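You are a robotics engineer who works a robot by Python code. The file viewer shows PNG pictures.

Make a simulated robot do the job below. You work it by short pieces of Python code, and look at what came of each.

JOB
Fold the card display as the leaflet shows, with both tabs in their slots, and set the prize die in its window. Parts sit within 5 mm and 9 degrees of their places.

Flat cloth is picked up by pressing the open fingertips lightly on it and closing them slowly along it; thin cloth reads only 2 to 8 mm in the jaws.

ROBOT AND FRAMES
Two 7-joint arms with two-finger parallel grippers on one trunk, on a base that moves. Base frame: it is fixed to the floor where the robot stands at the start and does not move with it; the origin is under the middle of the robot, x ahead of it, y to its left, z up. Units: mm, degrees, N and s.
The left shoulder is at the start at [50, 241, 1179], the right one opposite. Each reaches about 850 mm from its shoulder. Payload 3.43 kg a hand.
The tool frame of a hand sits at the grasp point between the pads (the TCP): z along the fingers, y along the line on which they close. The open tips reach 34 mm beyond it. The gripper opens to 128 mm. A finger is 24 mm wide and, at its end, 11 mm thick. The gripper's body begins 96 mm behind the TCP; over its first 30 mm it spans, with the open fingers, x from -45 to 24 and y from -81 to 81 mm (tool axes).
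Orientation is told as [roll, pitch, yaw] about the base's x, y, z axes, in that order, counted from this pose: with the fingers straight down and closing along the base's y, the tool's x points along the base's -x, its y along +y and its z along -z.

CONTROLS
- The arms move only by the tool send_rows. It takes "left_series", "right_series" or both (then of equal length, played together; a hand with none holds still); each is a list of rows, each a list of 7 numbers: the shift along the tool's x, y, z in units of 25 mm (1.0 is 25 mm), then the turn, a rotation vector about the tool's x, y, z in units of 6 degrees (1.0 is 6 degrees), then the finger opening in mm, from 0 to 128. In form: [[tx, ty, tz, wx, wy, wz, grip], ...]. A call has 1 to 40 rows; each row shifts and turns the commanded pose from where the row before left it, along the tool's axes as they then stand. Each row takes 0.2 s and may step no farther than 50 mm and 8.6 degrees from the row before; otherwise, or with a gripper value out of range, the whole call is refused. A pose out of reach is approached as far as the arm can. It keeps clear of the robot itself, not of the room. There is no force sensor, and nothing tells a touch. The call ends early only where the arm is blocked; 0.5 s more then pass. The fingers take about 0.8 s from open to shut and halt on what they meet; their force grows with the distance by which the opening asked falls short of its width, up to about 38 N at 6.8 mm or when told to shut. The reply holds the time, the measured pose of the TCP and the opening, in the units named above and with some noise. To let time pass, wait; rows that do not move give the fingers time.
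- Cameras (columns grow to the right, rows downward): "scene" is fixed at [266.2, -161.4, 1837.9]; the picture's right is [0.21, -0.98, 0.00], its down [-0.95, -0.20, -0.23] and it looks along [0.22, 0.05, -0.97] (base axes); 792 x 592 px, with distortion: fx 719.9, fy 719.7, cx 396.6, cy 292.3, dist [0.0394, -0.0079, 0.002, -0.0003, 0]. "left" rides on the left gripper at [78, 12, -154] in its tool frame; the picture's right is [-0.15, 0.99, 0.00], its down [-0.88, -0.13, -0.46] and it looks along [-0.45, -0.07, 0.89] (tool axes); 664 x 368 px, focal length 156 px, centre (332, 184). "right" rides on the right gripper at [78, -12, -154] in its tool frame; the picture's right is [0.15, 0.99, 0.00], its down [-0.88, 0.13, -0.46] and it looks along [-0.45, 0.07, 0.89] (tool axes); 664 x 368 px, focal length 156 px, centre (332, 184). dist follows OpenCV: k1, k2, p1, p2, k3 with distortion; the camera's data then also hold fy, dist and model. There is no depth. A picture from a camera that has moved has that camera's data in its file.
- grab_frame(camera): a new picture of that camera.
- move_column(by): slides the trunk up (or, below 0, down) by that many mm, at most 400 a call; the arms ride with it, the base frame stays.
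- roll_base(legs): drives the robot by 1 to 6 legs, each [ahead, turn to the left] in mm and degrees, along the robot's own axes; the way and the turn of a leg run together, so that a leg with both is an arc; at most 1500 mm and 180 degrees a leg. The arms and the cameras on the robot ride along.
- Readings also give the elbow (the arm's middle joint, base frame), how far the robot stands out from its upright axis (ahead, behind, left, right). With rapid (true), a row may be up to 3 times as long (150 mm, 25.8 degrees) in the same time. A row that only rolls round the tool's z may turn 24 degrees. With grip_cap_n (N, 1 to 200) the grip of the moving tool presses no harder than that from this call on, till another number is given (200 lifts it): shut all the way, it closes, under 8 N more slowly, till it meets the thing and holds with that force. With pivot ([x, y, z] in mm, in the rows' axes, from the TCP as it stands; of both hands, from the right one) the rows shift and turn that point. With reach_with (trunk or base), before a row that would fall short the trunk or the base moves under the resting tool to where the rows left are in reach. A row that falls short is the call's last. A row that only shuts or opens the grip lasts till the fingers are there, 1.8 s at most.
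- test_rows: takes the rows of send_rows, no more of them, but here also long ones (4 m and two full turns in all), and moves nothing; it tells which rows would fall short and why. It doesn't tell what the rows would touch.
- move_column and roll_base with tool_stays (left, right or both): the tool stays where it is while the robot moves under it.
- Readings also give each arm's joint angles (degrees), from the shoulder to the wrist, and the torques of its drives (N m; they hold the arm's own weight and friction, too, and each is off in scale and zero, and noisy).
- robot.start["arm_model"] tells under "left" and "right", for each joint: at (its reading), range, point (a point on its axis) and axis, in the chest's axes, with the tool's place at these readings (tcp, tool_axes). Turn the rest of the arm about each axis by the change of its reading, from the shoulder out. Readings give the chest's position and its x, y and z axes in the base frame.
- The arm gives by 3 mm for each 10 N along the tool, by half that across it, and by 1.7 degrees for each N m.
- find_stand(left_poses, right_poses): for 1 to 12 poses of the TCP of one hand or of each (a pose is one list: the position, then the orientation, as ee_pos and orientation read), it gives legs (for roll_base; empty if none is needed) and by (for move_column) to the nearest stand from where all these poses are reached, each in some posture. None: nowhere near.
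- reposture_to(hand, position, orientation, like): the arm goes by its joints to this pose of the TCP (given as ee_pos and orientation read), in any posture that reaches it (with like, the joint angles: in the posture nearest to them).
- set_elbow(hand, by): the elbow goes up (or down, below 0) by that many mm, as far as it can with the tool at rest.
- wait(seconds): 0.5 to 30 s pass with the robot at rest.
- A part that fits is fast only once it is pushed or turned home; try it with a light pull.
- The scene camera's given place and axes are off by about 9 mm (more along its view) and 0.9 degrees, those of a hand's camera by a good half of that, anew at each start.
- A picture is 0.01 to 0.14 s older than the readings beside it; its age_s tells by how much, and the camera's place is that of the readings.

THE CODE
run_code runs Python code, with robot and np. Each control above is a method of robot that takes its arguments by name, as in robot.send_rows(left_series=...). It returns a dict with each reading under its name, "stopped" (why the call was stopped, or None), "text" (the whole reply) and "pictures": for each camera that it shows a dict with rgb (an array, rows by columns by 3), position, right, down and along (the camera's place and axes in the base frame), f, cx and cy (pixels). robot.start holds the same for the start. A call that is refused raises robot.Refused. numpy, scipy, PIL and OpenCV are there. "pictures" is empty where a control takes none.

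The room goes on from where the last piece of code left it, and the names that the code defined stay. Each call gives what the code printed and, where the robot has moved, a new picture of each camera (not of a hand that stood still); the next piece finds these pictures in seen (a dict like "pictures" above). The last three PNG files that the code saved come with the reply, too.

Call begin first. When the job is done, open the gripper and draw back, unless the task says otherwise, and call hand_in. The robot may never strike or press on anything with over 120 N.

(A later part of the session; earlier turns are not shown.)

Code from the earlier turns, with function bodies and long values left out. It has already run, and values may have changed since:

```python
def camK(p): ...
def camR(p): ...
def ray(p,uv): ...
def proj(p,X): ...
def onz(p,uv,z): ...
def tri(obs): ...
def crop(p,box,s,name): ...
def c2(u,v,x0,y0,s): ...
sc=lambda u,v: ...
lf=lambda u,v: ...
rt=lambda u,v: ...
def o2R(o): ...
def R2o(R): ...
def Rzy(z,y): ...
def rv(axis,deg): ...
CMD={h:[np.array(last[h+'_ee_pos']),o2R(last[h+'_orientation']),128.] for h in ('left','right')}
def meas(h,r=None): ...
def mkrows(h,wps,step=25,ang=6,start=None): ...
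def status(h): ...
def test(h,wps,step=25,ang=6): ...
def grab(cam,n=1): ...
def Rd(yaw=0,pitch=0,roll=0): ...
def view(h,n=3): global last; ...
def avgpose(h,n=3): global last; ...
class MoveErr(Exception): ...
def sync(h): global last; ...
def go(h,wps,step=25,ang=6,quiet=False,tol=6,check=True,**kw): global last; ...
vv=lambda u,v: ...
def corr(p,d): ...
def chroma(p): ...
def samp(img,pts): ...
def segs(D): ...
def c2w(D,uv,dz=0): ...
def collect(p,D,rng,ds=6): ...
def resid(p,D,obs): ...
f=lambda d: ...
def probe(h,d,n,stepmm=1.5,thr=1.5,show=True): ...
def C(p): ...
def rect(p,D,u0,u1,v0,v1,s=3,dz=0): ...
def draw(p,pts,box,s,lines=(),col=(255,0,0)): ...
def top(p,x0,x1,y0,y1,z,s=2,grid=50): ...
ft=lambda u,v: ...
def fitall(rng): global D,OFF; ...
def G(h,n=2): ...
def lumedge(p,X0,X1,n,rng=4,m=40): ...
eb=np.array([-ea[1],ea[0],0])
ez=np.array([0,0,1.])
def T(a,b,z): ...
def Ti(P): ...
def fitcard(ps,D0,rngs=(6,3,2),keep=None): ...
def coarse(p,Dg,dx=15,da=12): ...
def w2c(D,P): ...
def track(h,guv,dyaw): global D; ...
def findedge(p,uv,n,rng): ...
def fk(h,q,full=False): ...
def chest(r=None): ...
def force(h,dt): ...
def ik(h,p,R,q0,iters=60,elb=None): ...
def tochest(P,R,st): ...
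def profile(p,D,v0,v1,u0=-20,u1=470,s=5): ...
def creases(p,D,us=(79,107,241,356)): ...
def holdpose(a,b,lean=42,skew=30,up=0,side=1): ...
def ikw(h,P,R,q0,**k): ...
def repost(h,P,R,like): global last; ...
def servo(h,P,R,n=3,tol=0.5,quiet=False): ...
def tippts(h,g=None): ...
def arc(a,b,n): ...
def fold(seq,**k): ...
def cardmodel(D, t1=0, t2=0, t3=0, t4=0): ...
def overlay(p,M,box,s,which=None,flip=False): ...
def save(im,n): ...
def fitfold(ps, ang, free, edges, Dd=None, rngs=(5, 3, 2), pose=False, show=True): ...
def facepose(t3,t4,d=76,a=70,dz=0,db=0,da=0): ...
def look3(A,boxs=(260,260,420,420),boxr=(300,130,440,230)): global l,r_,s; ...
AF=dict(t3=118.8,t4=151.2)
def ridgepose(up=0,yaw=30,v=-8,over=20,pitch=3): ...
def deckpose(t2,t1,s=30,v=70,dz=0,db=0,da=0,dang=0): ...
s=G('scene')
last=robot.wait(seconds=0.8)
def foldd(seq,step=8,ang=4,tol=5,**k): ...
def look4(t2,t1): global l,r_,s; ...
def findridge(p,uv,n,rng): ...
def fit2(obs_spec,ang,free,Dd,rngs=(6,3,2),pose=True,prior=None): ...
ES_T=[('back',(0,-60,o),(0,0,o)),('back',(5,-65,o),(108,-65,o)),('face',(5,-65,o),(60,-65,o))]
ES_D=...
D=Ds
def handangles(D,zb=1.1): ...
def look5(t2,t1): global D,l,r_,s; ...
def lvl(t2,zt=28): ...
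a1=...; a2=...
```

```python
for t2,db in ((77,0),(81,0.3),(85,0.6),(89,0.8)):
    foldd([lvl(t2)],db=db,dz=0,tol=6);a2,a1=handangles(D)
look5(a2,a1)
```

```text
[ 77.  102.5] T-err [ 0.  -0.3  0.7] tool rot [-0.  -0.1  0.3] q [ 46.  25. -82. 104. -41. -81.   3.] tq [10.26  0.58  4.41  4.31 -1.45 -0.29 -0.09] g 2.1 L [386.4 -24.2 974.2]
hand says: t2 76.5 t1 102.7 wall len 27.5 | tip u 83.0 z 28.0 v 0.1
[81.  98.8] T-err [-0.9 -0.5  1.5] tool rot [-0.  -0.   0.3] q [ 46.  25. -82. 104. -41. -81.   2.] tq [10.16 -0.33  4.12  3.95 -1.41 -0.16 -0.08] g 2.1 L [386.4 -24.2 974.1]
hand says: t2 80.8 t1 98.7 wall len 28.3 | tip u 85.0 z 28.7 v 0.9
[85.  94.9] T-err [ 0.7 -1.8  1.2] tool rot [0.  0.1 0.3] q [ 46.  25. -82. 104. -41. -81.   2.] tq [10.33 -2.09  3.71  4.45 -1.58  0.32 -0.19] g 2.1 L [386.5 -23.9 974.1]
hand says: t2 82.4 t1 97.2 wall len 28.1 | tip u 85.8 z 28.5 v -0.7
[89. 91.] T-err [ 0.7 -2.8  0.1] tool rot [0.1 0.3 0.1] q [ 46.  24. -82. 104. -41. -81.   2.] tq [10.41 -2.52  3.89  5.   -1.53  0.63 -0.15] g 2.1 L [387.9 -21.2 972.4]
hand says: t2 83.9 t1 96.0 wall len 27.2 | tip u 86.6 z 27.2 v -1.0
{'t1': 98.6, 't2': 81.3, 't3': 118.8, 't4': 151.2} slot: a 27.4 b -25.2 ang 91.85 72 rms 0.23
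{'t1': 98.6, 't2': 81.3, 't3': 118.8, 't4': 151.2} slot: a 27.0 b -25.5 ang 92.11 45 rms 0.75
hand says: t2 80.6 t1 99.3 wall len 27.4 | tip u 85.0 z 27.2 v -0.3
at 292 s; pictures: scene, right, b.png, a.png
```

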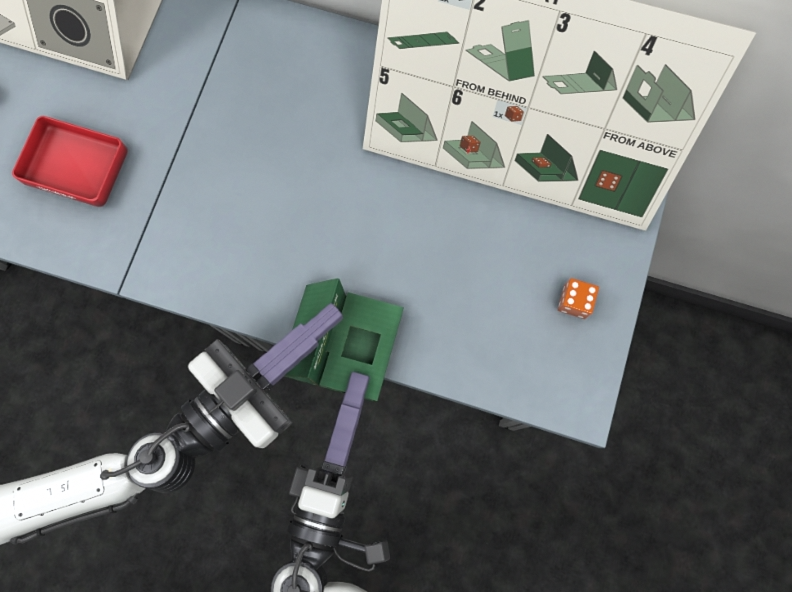

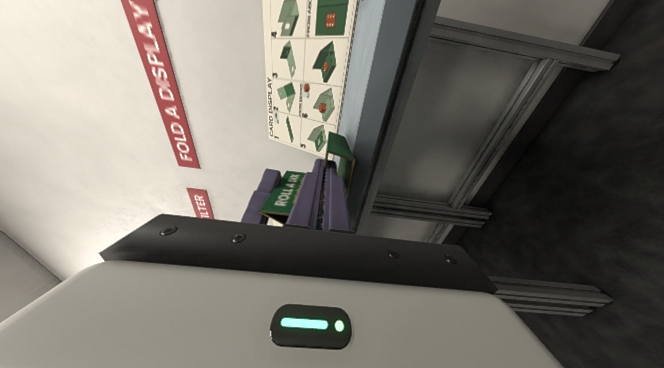

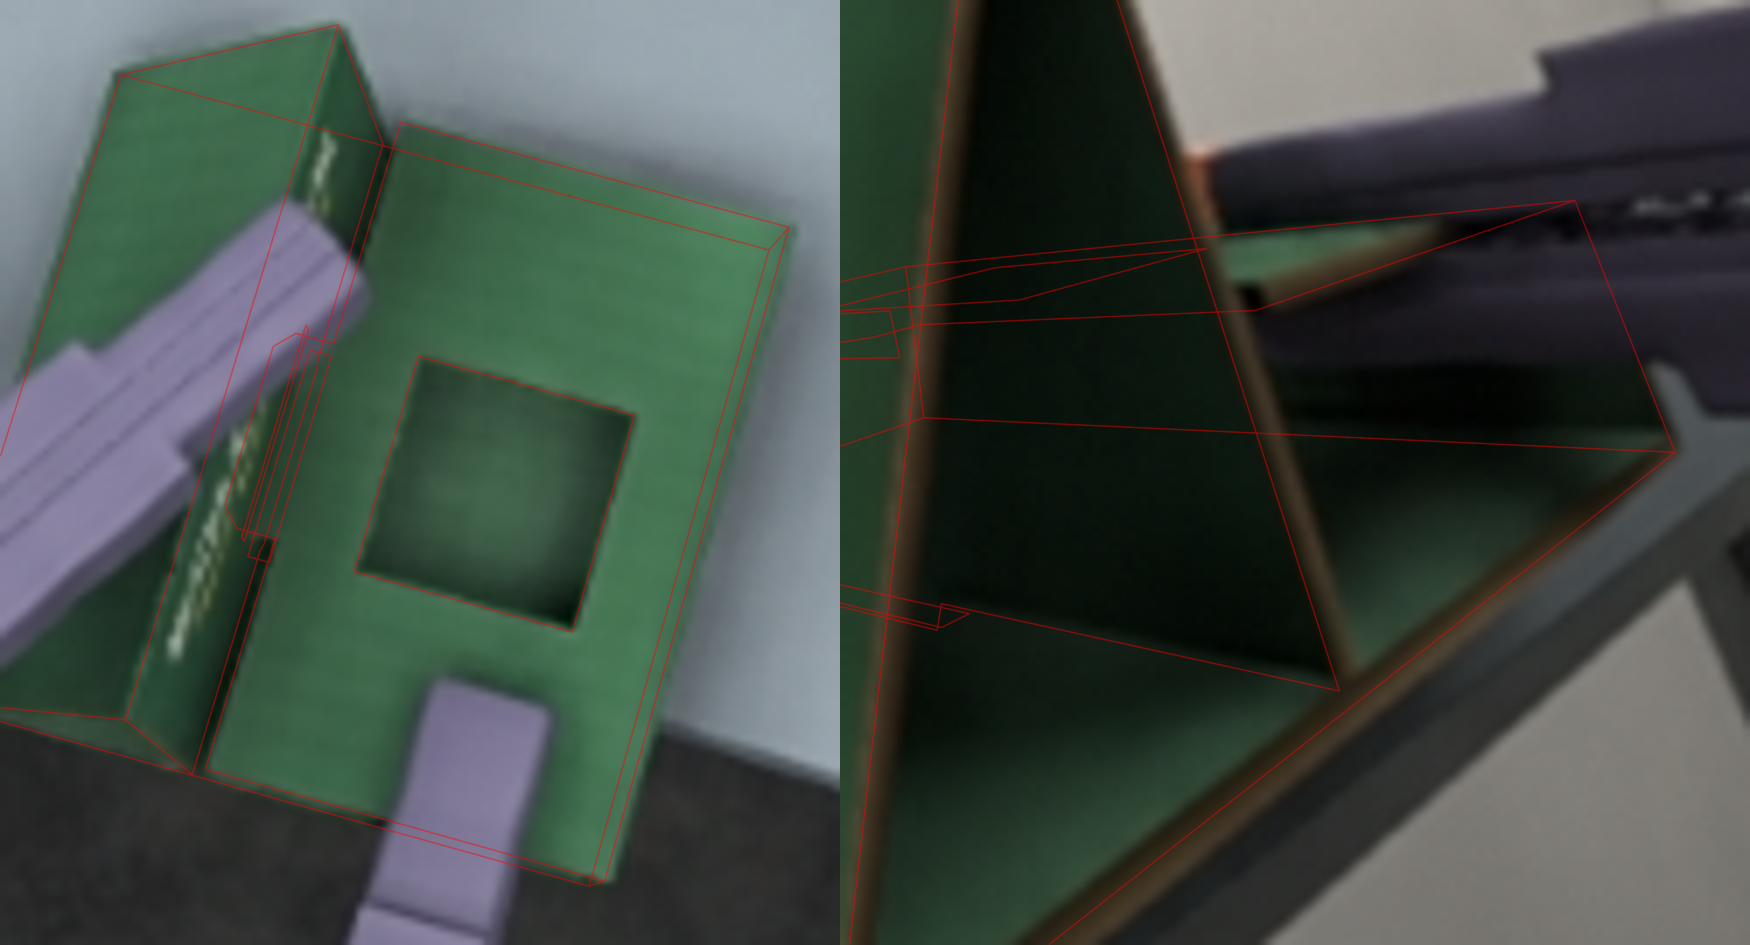

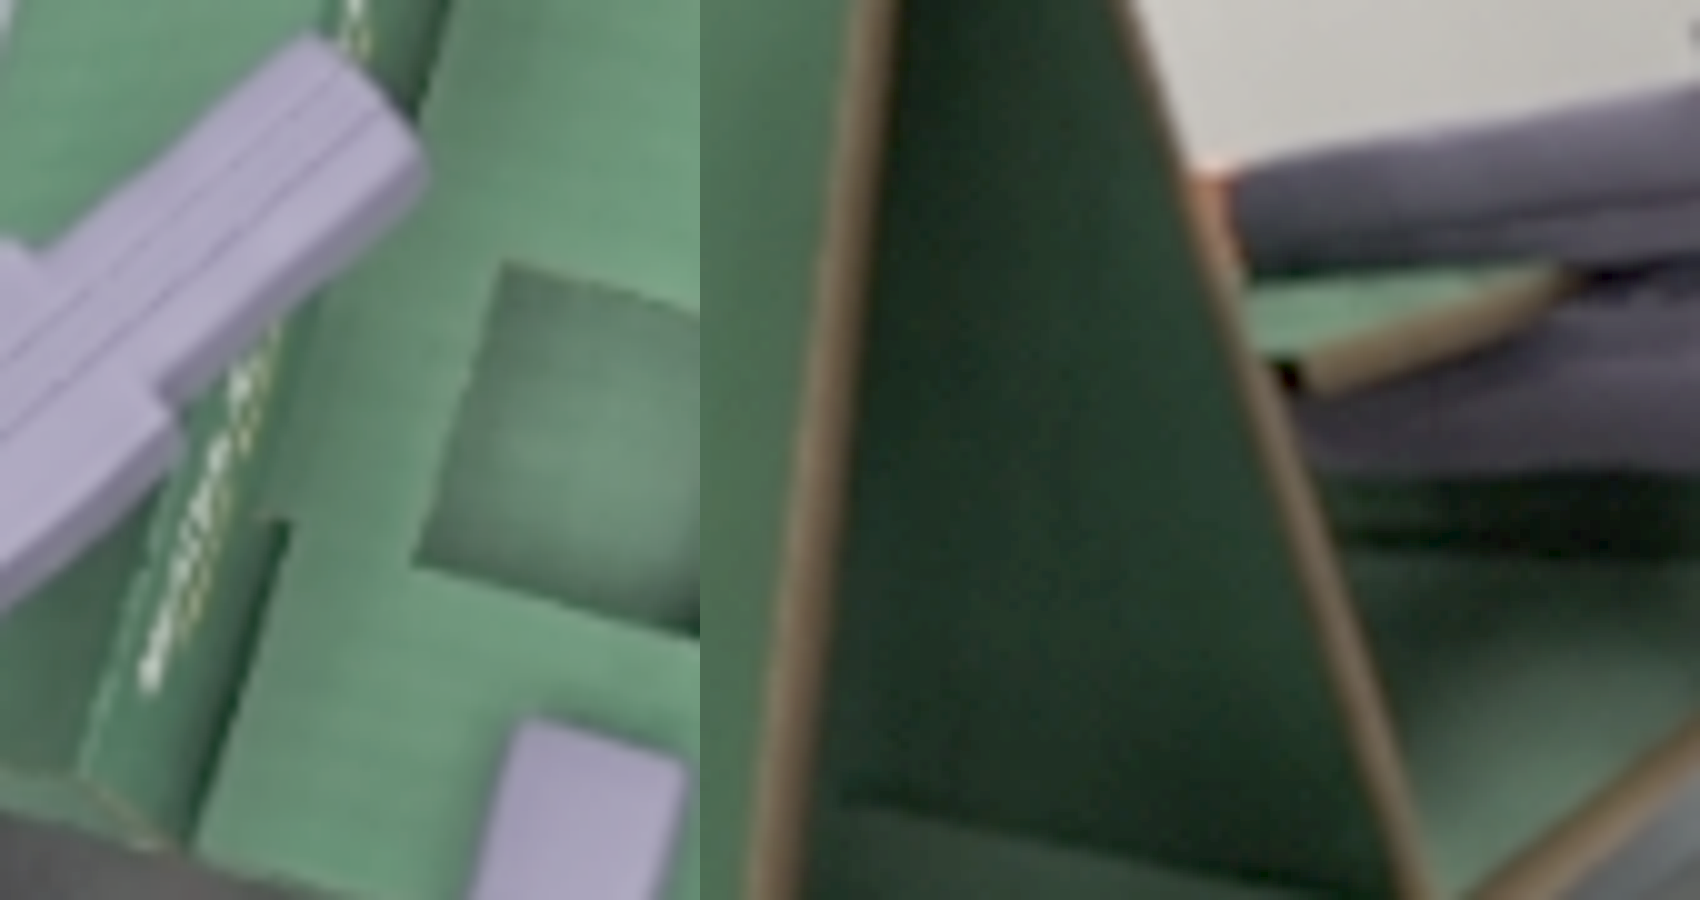

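```python
def quick(t2,t1):
    global s,D
    s=G('scene',2)
    A,D=fit2([(s,'e',ES_T+ES_D)],dict(t1=t1,t2=t2,**AF),['t1','t2'],D,rngs=(3,2),prior=lambda A,E:[(A['t1']+A['t2']-t1-t2)/0.05])
    return handangles(D)
go('left',[(CMD['left'][0]-eb*3,None)],step=1.5,tol=14,check=False);print(last['left_joint torques'])
a2,a1=quick(a2,a1)
for i in range(2):
    go('right',[(CMD['right'][0]+eb*1.5+ez*0.25,None)],tol=9,check=False);print(last['right_joint torques'],last['left_joint torques'],meas('left')[0])
    a2,a1=quick(a2,a1)
look5(a2,a1)
```

```text
left pos [388.1 -21.6 972.4] ori [  9.7 -87.5 -45.4] g 0.1 | err [ 0.  -0.1  5.7] [ 0.  -0.7  0.1] | q [ 61.  28. -74.  94. -14. -26.  79.]
[8.36, -1.68, 0.29, 1.22, 0.74, -0.02, 0.22]
{'t1': 98.5, 't2': 81.4, 't3': 118.8, 't4': 151.2} slot: a 27.5 b -25.2 ang 91.77 72 rms 0.22
hand says: t2 80.8 t1 99.1 wall len 27.1 | tip u 85.2 z 26.9 v -0.3
right pos [318.3 -76.2 890.3] ori [-89.9  -0.2  85.8] g 2.1 | err [-0.6 -0.5  0.3] [ 0.2  0.1 -0.4] | q [ 46.  24. -82. 104. -41. -82.   2.]
[10.29, -3.87, 3.87, 5.58, -1.87, 0.94, -0.17] [8.09, -1.16, 0.33, 1.37, 0.8, 0.14, 0.27] [388.2 -21.6 972.4]
{'t1': 97.7, 't2': 82.2, 't3': 118.8, 't4': 151.2} slot: a 27.5 b -25.1 ang 91.54 72 rms 0.21
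hand says: t2 85.1 t1 94.7 wall len 28.0 | tip u 87.1 z 28.2 v 0.5
right pos [317.6 -76.2 890.4] ori [-89.8  -0.1  85.7] g 2.1 | err [-1.5 -2.   0.2] [ 0.1  0.2 -0.5] | q [ 46.  24. -82. 103. -41. -82.   1.]
[10.86, -3.97, 3.86, 5.27, -1.56, 1.17, -0.09] [7.96, -1.93, 0.4, 1.51, 0.77, 0.2, 0.26] [388.3 -21.5 972.4]
{'t1': 94.9, 't2': 84.9, 't3': 118.8, 't4': 151.2} slot: a 27.7 b -25.0 ang 91.42 72 rms 0.22
hand says: t2 84.5 t1 95.4 wall len 28.1 | tip u 86.8 z 28.1 v 1.2
{'t1': 95.0, 't2': 84.9, 't3': 118.8, 't4': 151.2} slot: a 27.7 b -25.0 ang 91.42 72 rms 0.22
{'t1': 95.0, 't2': 84.9, 't3': 118.8, 't4': 151.2} slot: a 28.1 b -24.6 ang 91.73 44 rms 0.79
hand says: t2 84.5 t1 95.4 wall len 28.1 | tip u 86.8 z 28.1 v 1.2
at 294 s; pictures: scene, left, b.png, a.png
```

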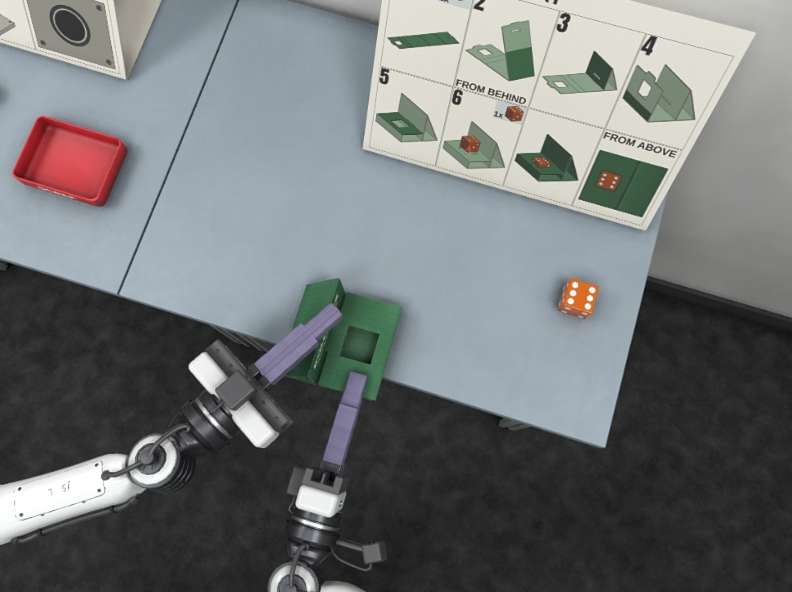

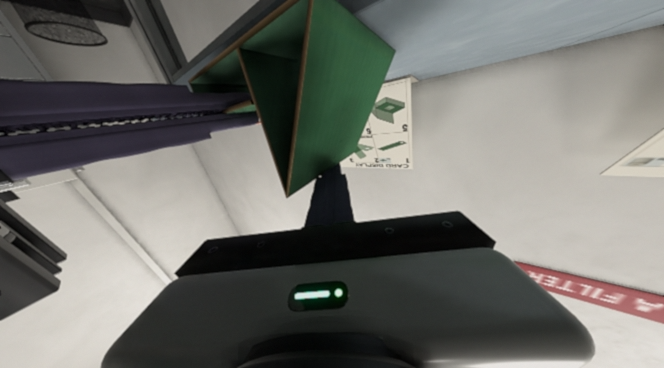

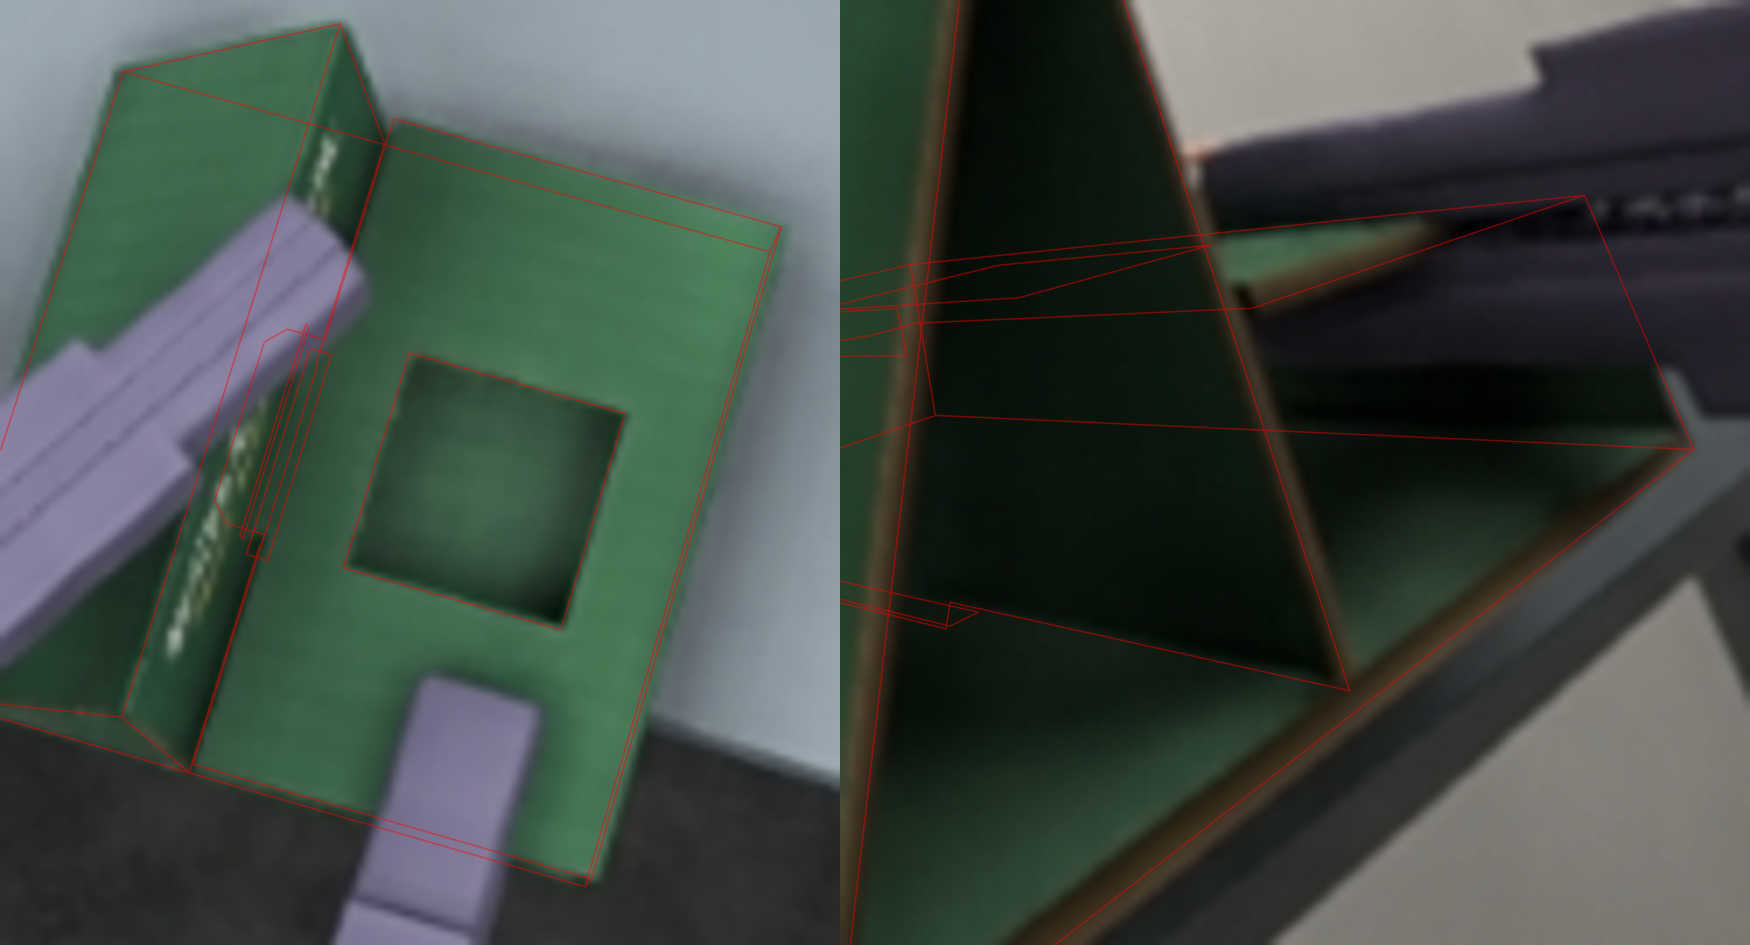

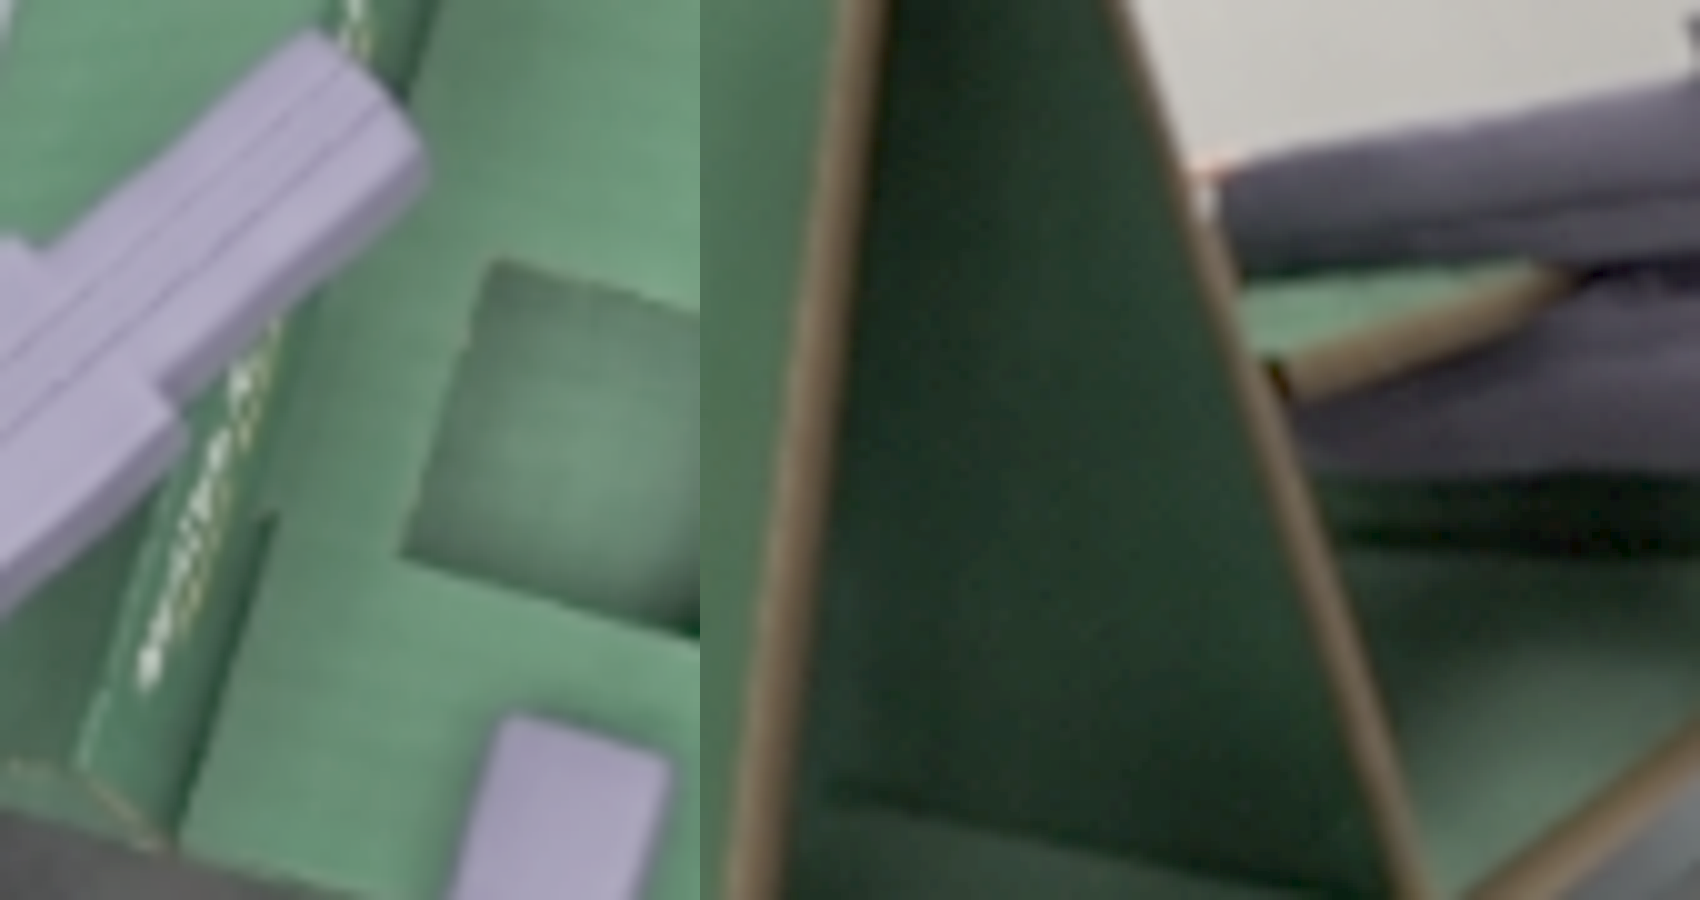

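```python
go('left',[(CMD['left'][0]-eb*1,None)],step=1.5,tol=14,check=False,quiet=True)
for i in range(3):
    go('right',[(CMD['right'][0]+eb*1.3,None)],tol=9,check=False);print(last['right_joint torques'],last['left_joint torques'],meas('left')[0])
    a2,a1=quick(a2,a1)
    if a2>90.5: break
look5(a2,a1)
```

```text
right pos [317.7 -76.  890.4] ori [-89.8  -0.1  85.7] g 2.1 | err [-1.5 -3.   0.2] [ 0.1  0.2 -0.5] | q [ 46.  24. -82. 103. -41. -82.   1.]
[10.7, -3.93, 3.83, 5.32, -1.67, 1.19, -0.05] [7.97, -2.24, 0.04, 2.21, 0.83, 0.35, 0.28] [388.4 -21.7 972.5]
{'t1': 94.8, 't2': 85.1, 't3': 118.8, 't4': 151.2} slot: a 27.7 b -25.0 ang 91.35 72 rms 0.22
hand says: t2 85.0 t1 94.9 wall len 28.1 | tip u 87.0 z 28.1 v 1.2
right pos [319.3 -74.1 888.4] ori [-89.8  -0.1  85.6] g 2.1 | err [-0.  -2.4 -1.8] [ 0.1  0.2 -0.6] | q [ 46.  23. -82. 103. -41. -82.   1.]
[10.79, -4.32, 3.81, 5.5, -1.73, 1.24, -0.11] [7.85, -2.48, -0.32, 1.91, 0.88, 0.44, 0.21] [389.1 -22.  974. ]
{'t1': 92.6, 't2': 87.3, 't3': 118.8, 't4': 151.2} slot: a 27.8 b -25.0 ang 91.23 72 rms 0.22
hand says: t2 88.7 t1 91.2 wall len 26.0 | tip u 88.9 z 26.1 v -0.3
right pos [318.1 -73.5 890.2] ori [-89.8  -0.1  85.3] g 2.1 | err [-1.4 -3.1 -0. ] [ 0.1  0.2 -0.9] | q [ 46.  23. -82. 103. -41. -82.   1.]
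[10.75, -4.63, 3.76, 5.62, -1.74, 1.38, -0.12] [8.11, -1.85, -0.03, 1.86, 0.92, 0.41, 0.25] [389.1 -22.  974. ]
{'t1': 91.2, 't2': 88.7, 't3': 118.8, 't4': 151.2} slot: a 27.8 b -24.9 ang 91.17 72 rms 0.22
hand says: t2 89.0 t1 90.9 wall len 27.8 | tip u 89.0 z 27.9 v 0.7
{'t1': 91.2, 't2': 88.7, 't3': 118.8, 't4': 151.2} slot: a 27.8 b -24.9 ang 91.18 72 rms 0.22
{'t1': 91.2, 't2': 88.7, 't3': 118.8, 't4': 151.2} slot: a 28.8 b -24.4 ang 91.58 43 rms 0.66
hand says: t2 89.1 t1 90.8 wall len 27.8 | tip u 89.0 z 27.9 v 0.7
at 296 s; pictures: scene, b.png, a.png
```

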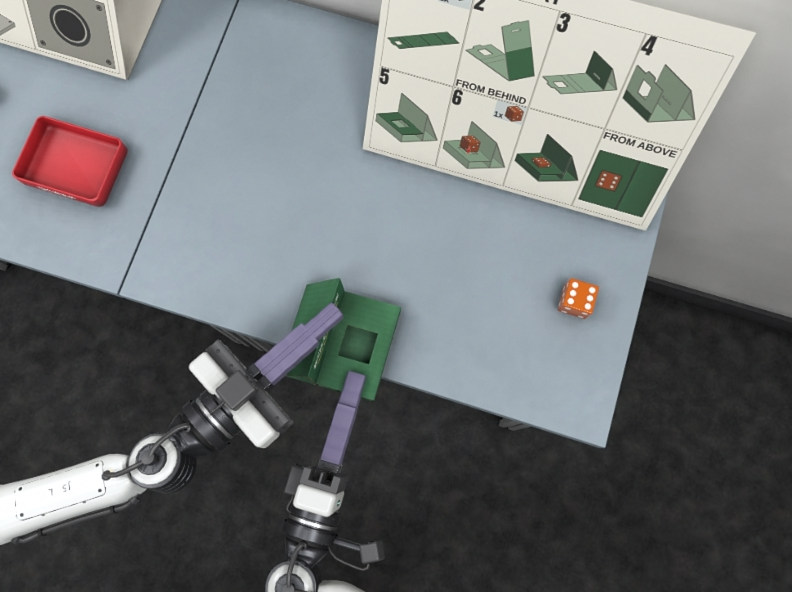

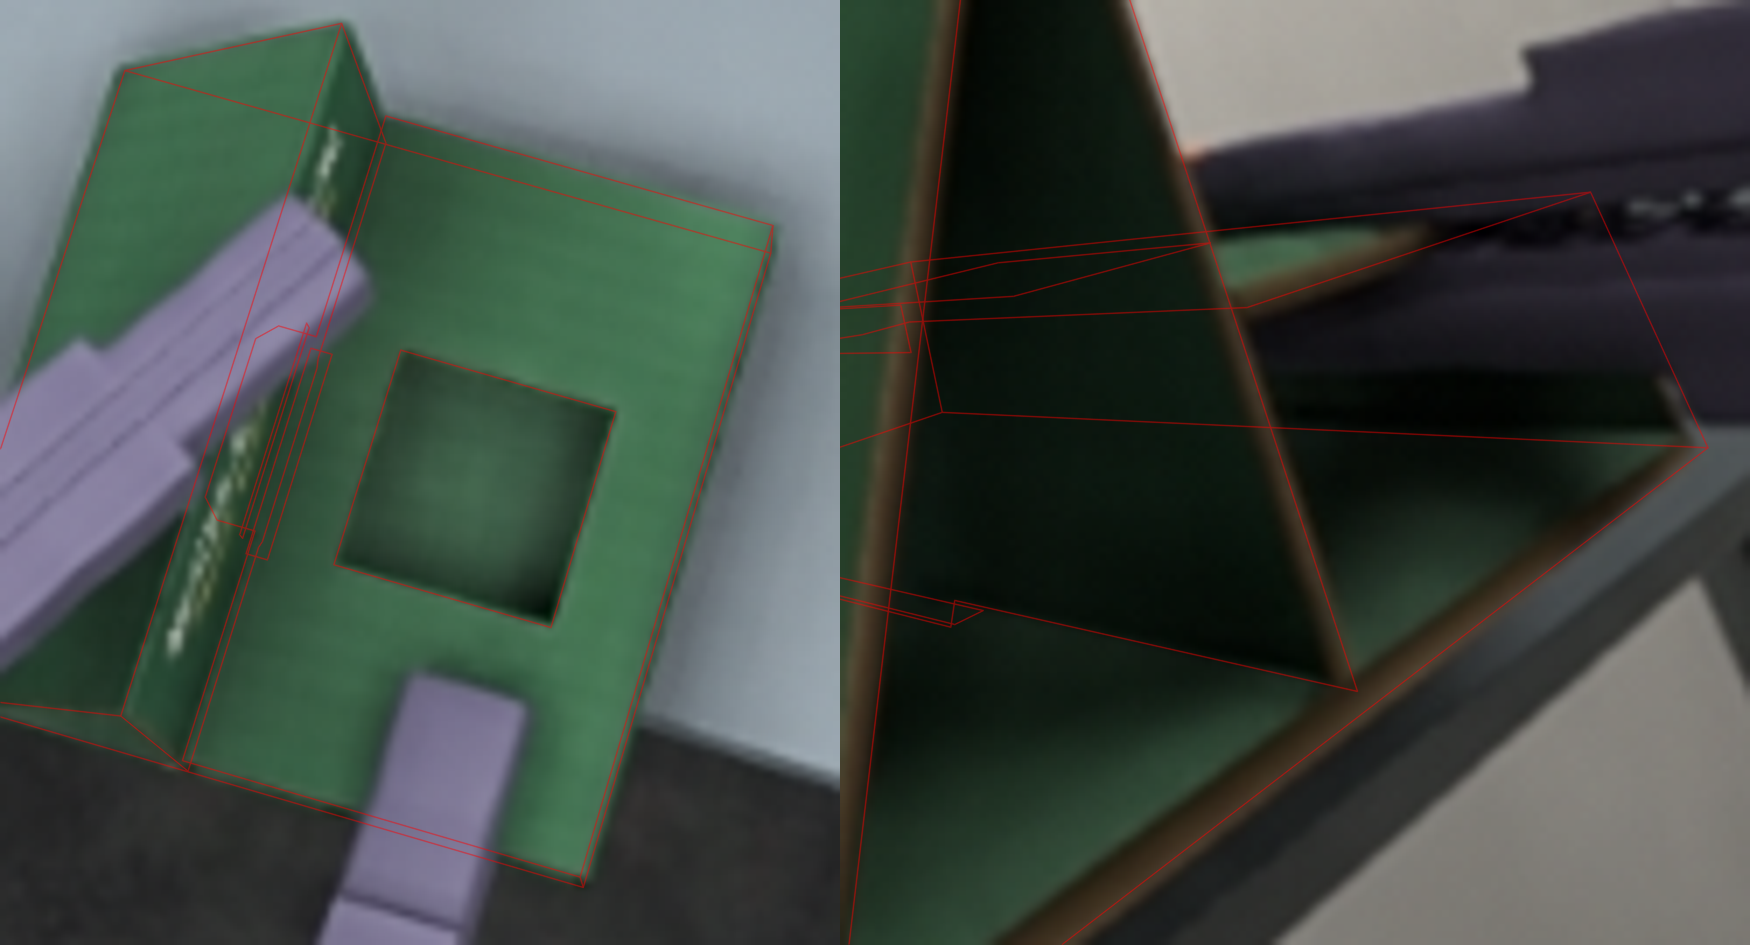

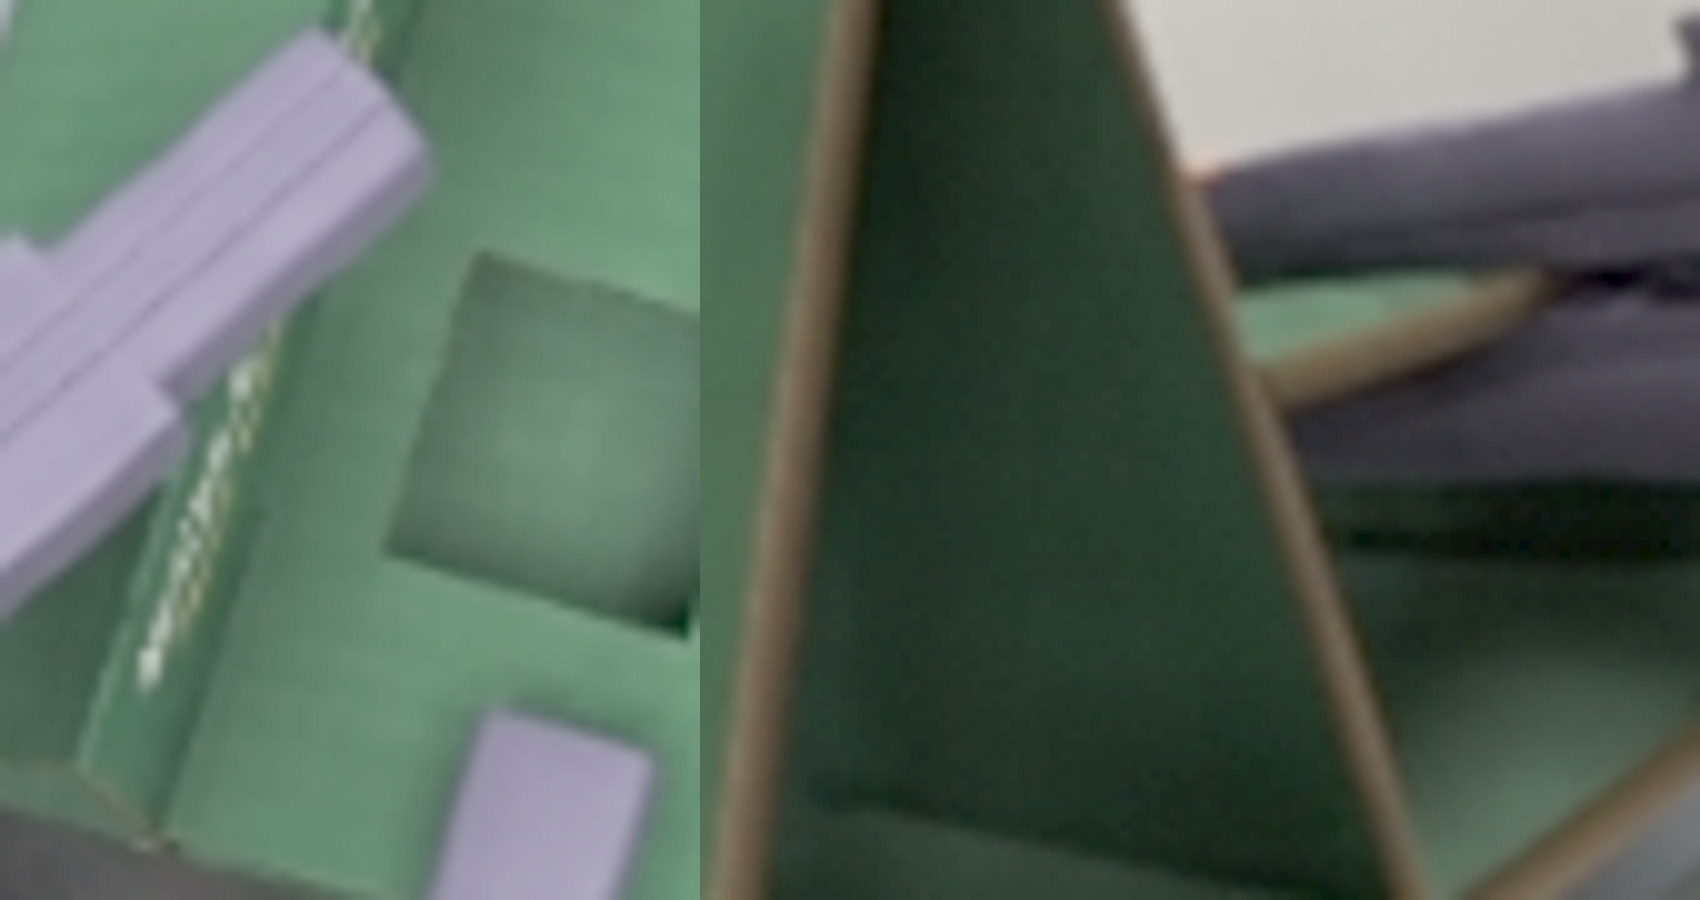

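```python
for i in range(2):
    go('right',[(CMD['right'][0]+eb*1.0,None)],tol=9,check=False);print(last['right_joint torques'],last['left_joint torques'],meas('left')[0])
    a2,a1=quick(a2,a1)
look5(a2,a1)
```

```text
right pos [319.4 -72.4 891.1] ori [-89.7  -0.1  85.3] g 2.1 | err [-0.2 -3.   0.9] [ 0.1  0.3 -0.9] | q [ 46.  23. -82. 103. -41. -82.   1.]
[10.71, -4.94, 3.67, 5.58, -1.74, 1.48, -0.12] [7.79, -2.21, -0.2, 2.27, 0.91, 0.48, 0.27] [389.1 -21.9 974. ]
{'t1': 90.5, 't2': 89.4, 't3': 118.8, 't4': 151.2} slot: a 27.8 b -24.8 ang 91.08 72 rms 0.21
hand says: t2 91.3 t1 88.6 wall len 28.5 | tip u 90.1 z 28.7 v -0.5
right pos [319.4 -72.  891.1] ori [-89.7   0.   85.3] g 2.1 | err [-0.3 -3.6  0.9] [ 0.   0.3 -0.9] | q [ 46.  22. -82. 103. -41. -82.   1.]
[10.73, -5.56, 3.69, 5.75, -1.81, 1.7, -0.12] [7.64, -2.16, -0.11, 2.48, 0.89, 0.5, 0.27] [389.2 -21.9 974. ]
{'t1': 90.3, 't2': 89.6, 't3': 118.8, 't4': 151.2} slot: a 27.9 b -24.8 ang 91.02 72 rms 0.21
hand says: t2 92.0 t1 88.0 wall len 28.6 | tip u 90.5 z 28.6 v -0.4
{'t1': 90.3, 't2': 89.7, 't3': 118.8, 't4': 151.2} slot: a 27.9 b -24.8 ang 90.98 72 rms 0.23
{'t1': 90.3, 't2': 89.7, 't3': 118.8, 't4': 151.2} slot: a 28.8 b -24.2 ang 91.29 45 rms 0.70
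hand says: t2 92.1 t1 87.9 wall len 28.6 | tip u 90.5 z 28.6 v -0.3
at 296 s; pictures: scene, b.png, a.png
```

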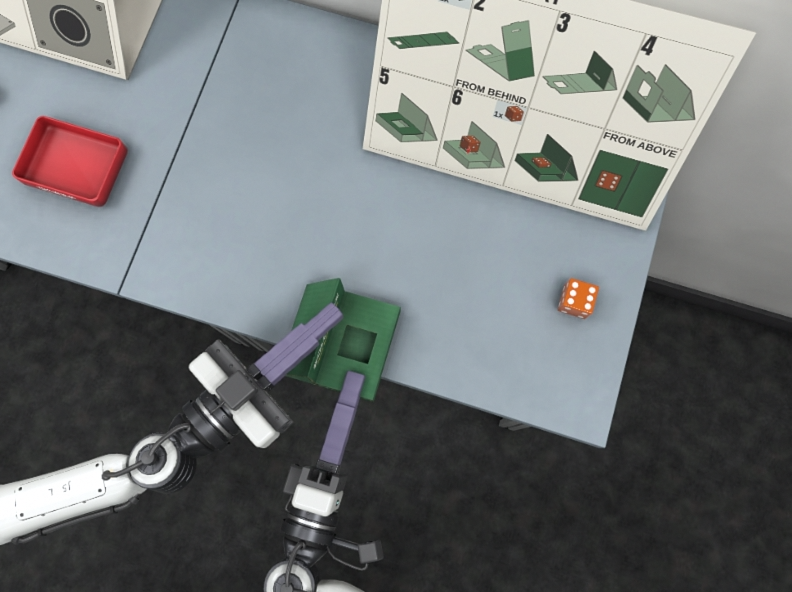

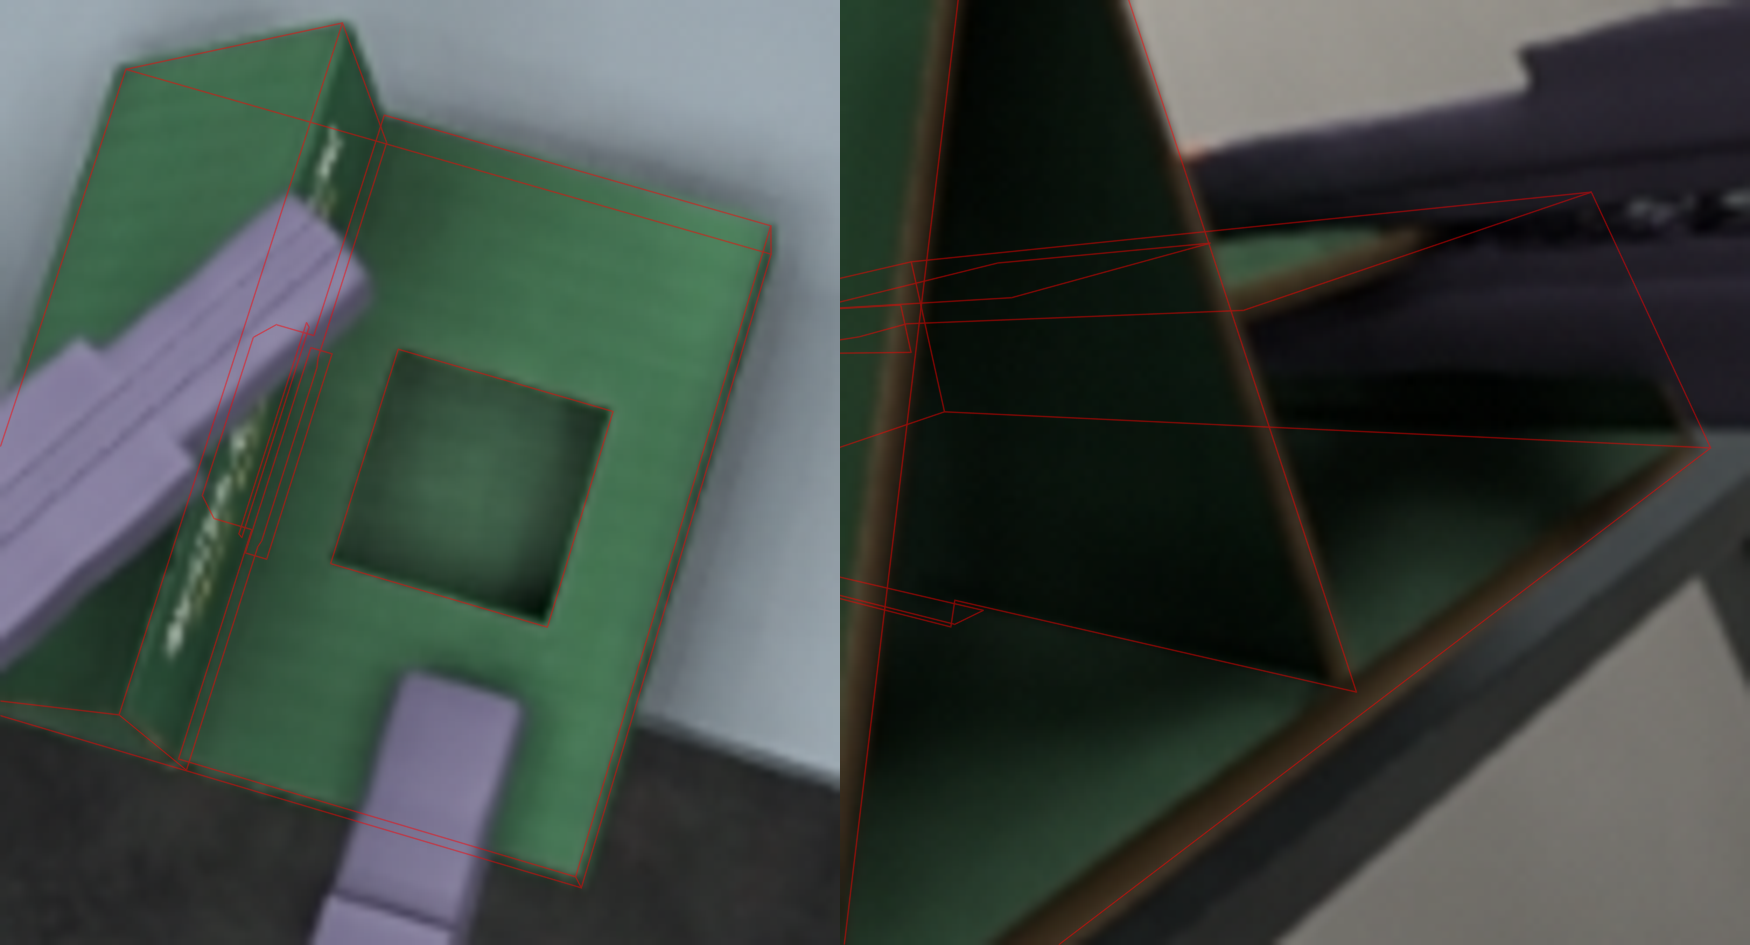

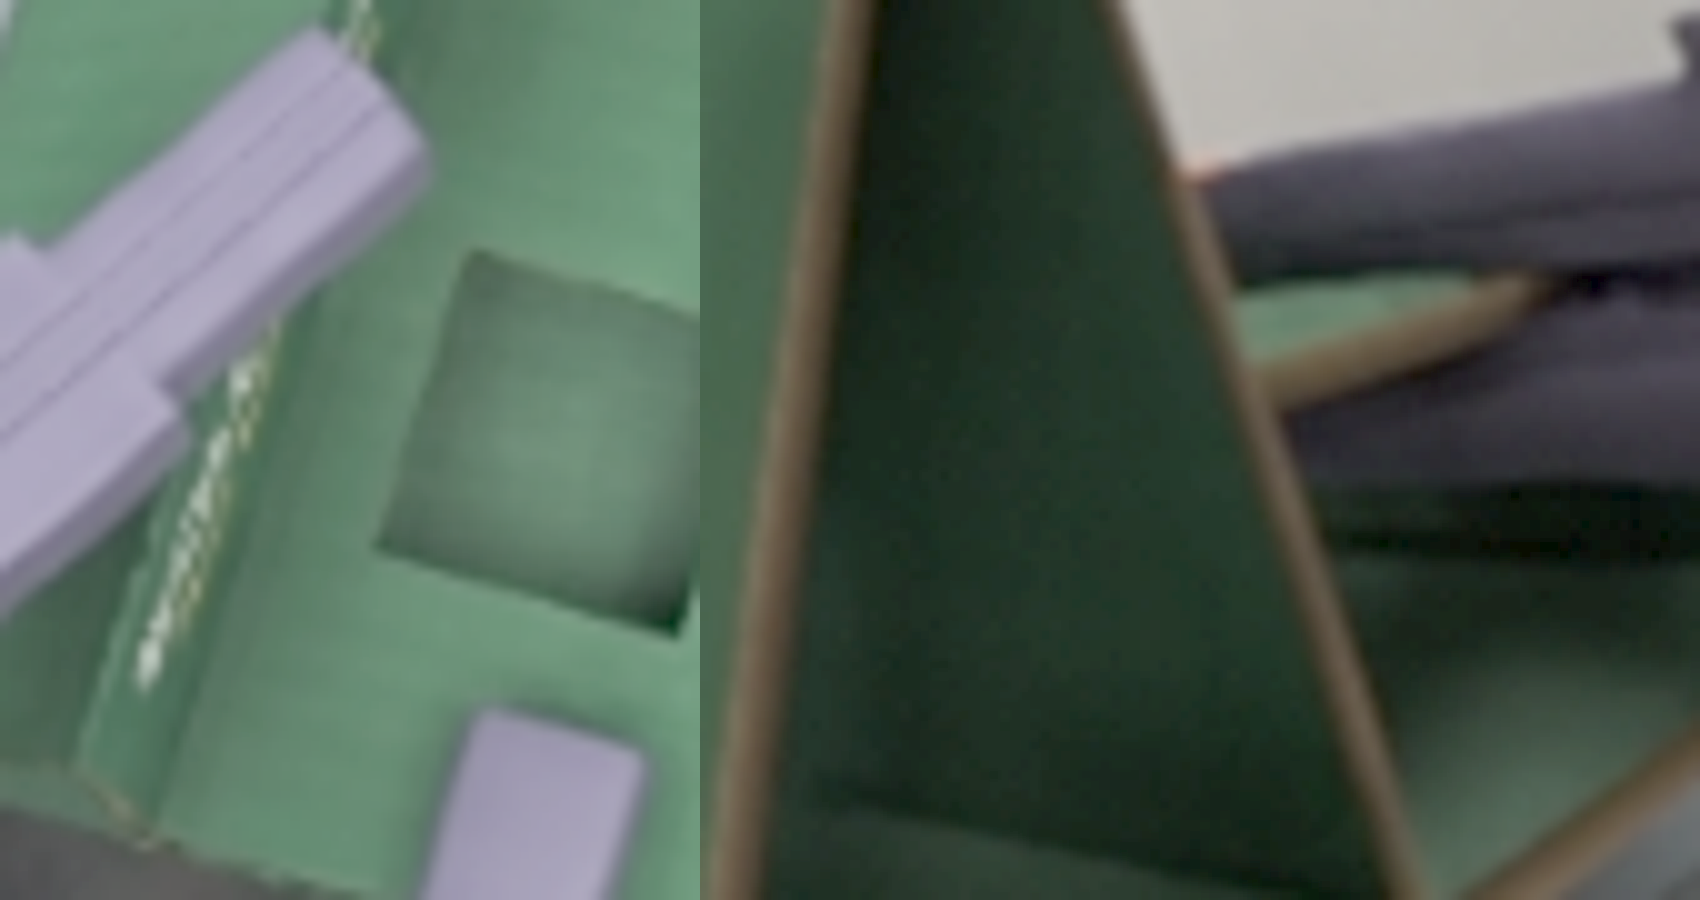

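```python
go('right',[(CMD['right'][0]-eb*2.5,None)],tol=9,check=False)
go('left',[(CMD['left'][0]+eb*2,None)],tol=14,check=False)
go('right',[(CMD['right'][0]-eb*2,None)],tol=9,check=False)
go('right',[(None,None,10)],check=False);last=robot.wait(seconds=1)
quick(90,90)
go('left',[(CMD['left'][0]+ez*14,None)],step=2,tol=14,check=False)
last=robot.wait(seconds=3)
look5(90,90)
```

```text
right pos [319.5 -72.1 890.9] ori [-89.8   0.   85.3] g 2.1 | err [ 0.1 -1.2  0.7] [ 0.   0.2 -0.9] | q [ 46.  23. -82. 103. -41. -82.   1.]
left pos [388.7 -22.  974.5] ori [ 11.3 -87.5 -46.9] g 0.1 | err [ 0.5 -1.5  7.8] [ 0.1 -0.7  0.2] | q [ 61.  28. -74.  94. -15. -27.  79.]
right pos [319.7 -72.3 891.1] ori [-89.9   0.   85.6] g 2.1 | err [0.5 0.6 0.9] [ 0.   0.1 -0.6] | q [ 46.  23. -82. 103. -41. -82.   1.]
right pos [319.9 -72.6 891. ] ori [-90.1  -0.2  86.2] g 10.1 | err [0.7 0.3 0.8] [ 0.2 -0.1  0. ] | q [ 46.  23. -82. 103. -41. -81.   1.]
{'t1': 90.4, 't2': 89.5, 't3': 118.8, 't4': 151.2} slot: a 27.7 b -24.8 ang 91.52 72 rms 0.26
hand says: t2 93.1 t1 86.7 wall len 28.9 | tip u 91.1 z 29.2 v -0.1
left pos [388.  -22.1 977.7] ori [  2.7 -87.  -38.4] g 0.1 | err [-0.2 -1.6 -3. ] [ 0.1 -0.1  0.1] | q [ 63.  29. -75.  95. -12. -27.  78.]
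{'t1': 90.6, 't2': 89.4, 't3': 118.8, 't4': 151.2} slot: a 27.8 b -24.8 ang 91.47 72 rms 0.25
{'t1': 90.6, 't2': 89.4, 't3': 118.8, 't4': 151.2} slot: a 29.3 b -25.3 ang 91.70 36 rms 0.69
hand says: t2 91.8 t1 88.0 wall len 26.6 | tip u 90.3 z 26.9 v 0.1
at 305 s; pictures: scene, right, left, b.png, a.png
```

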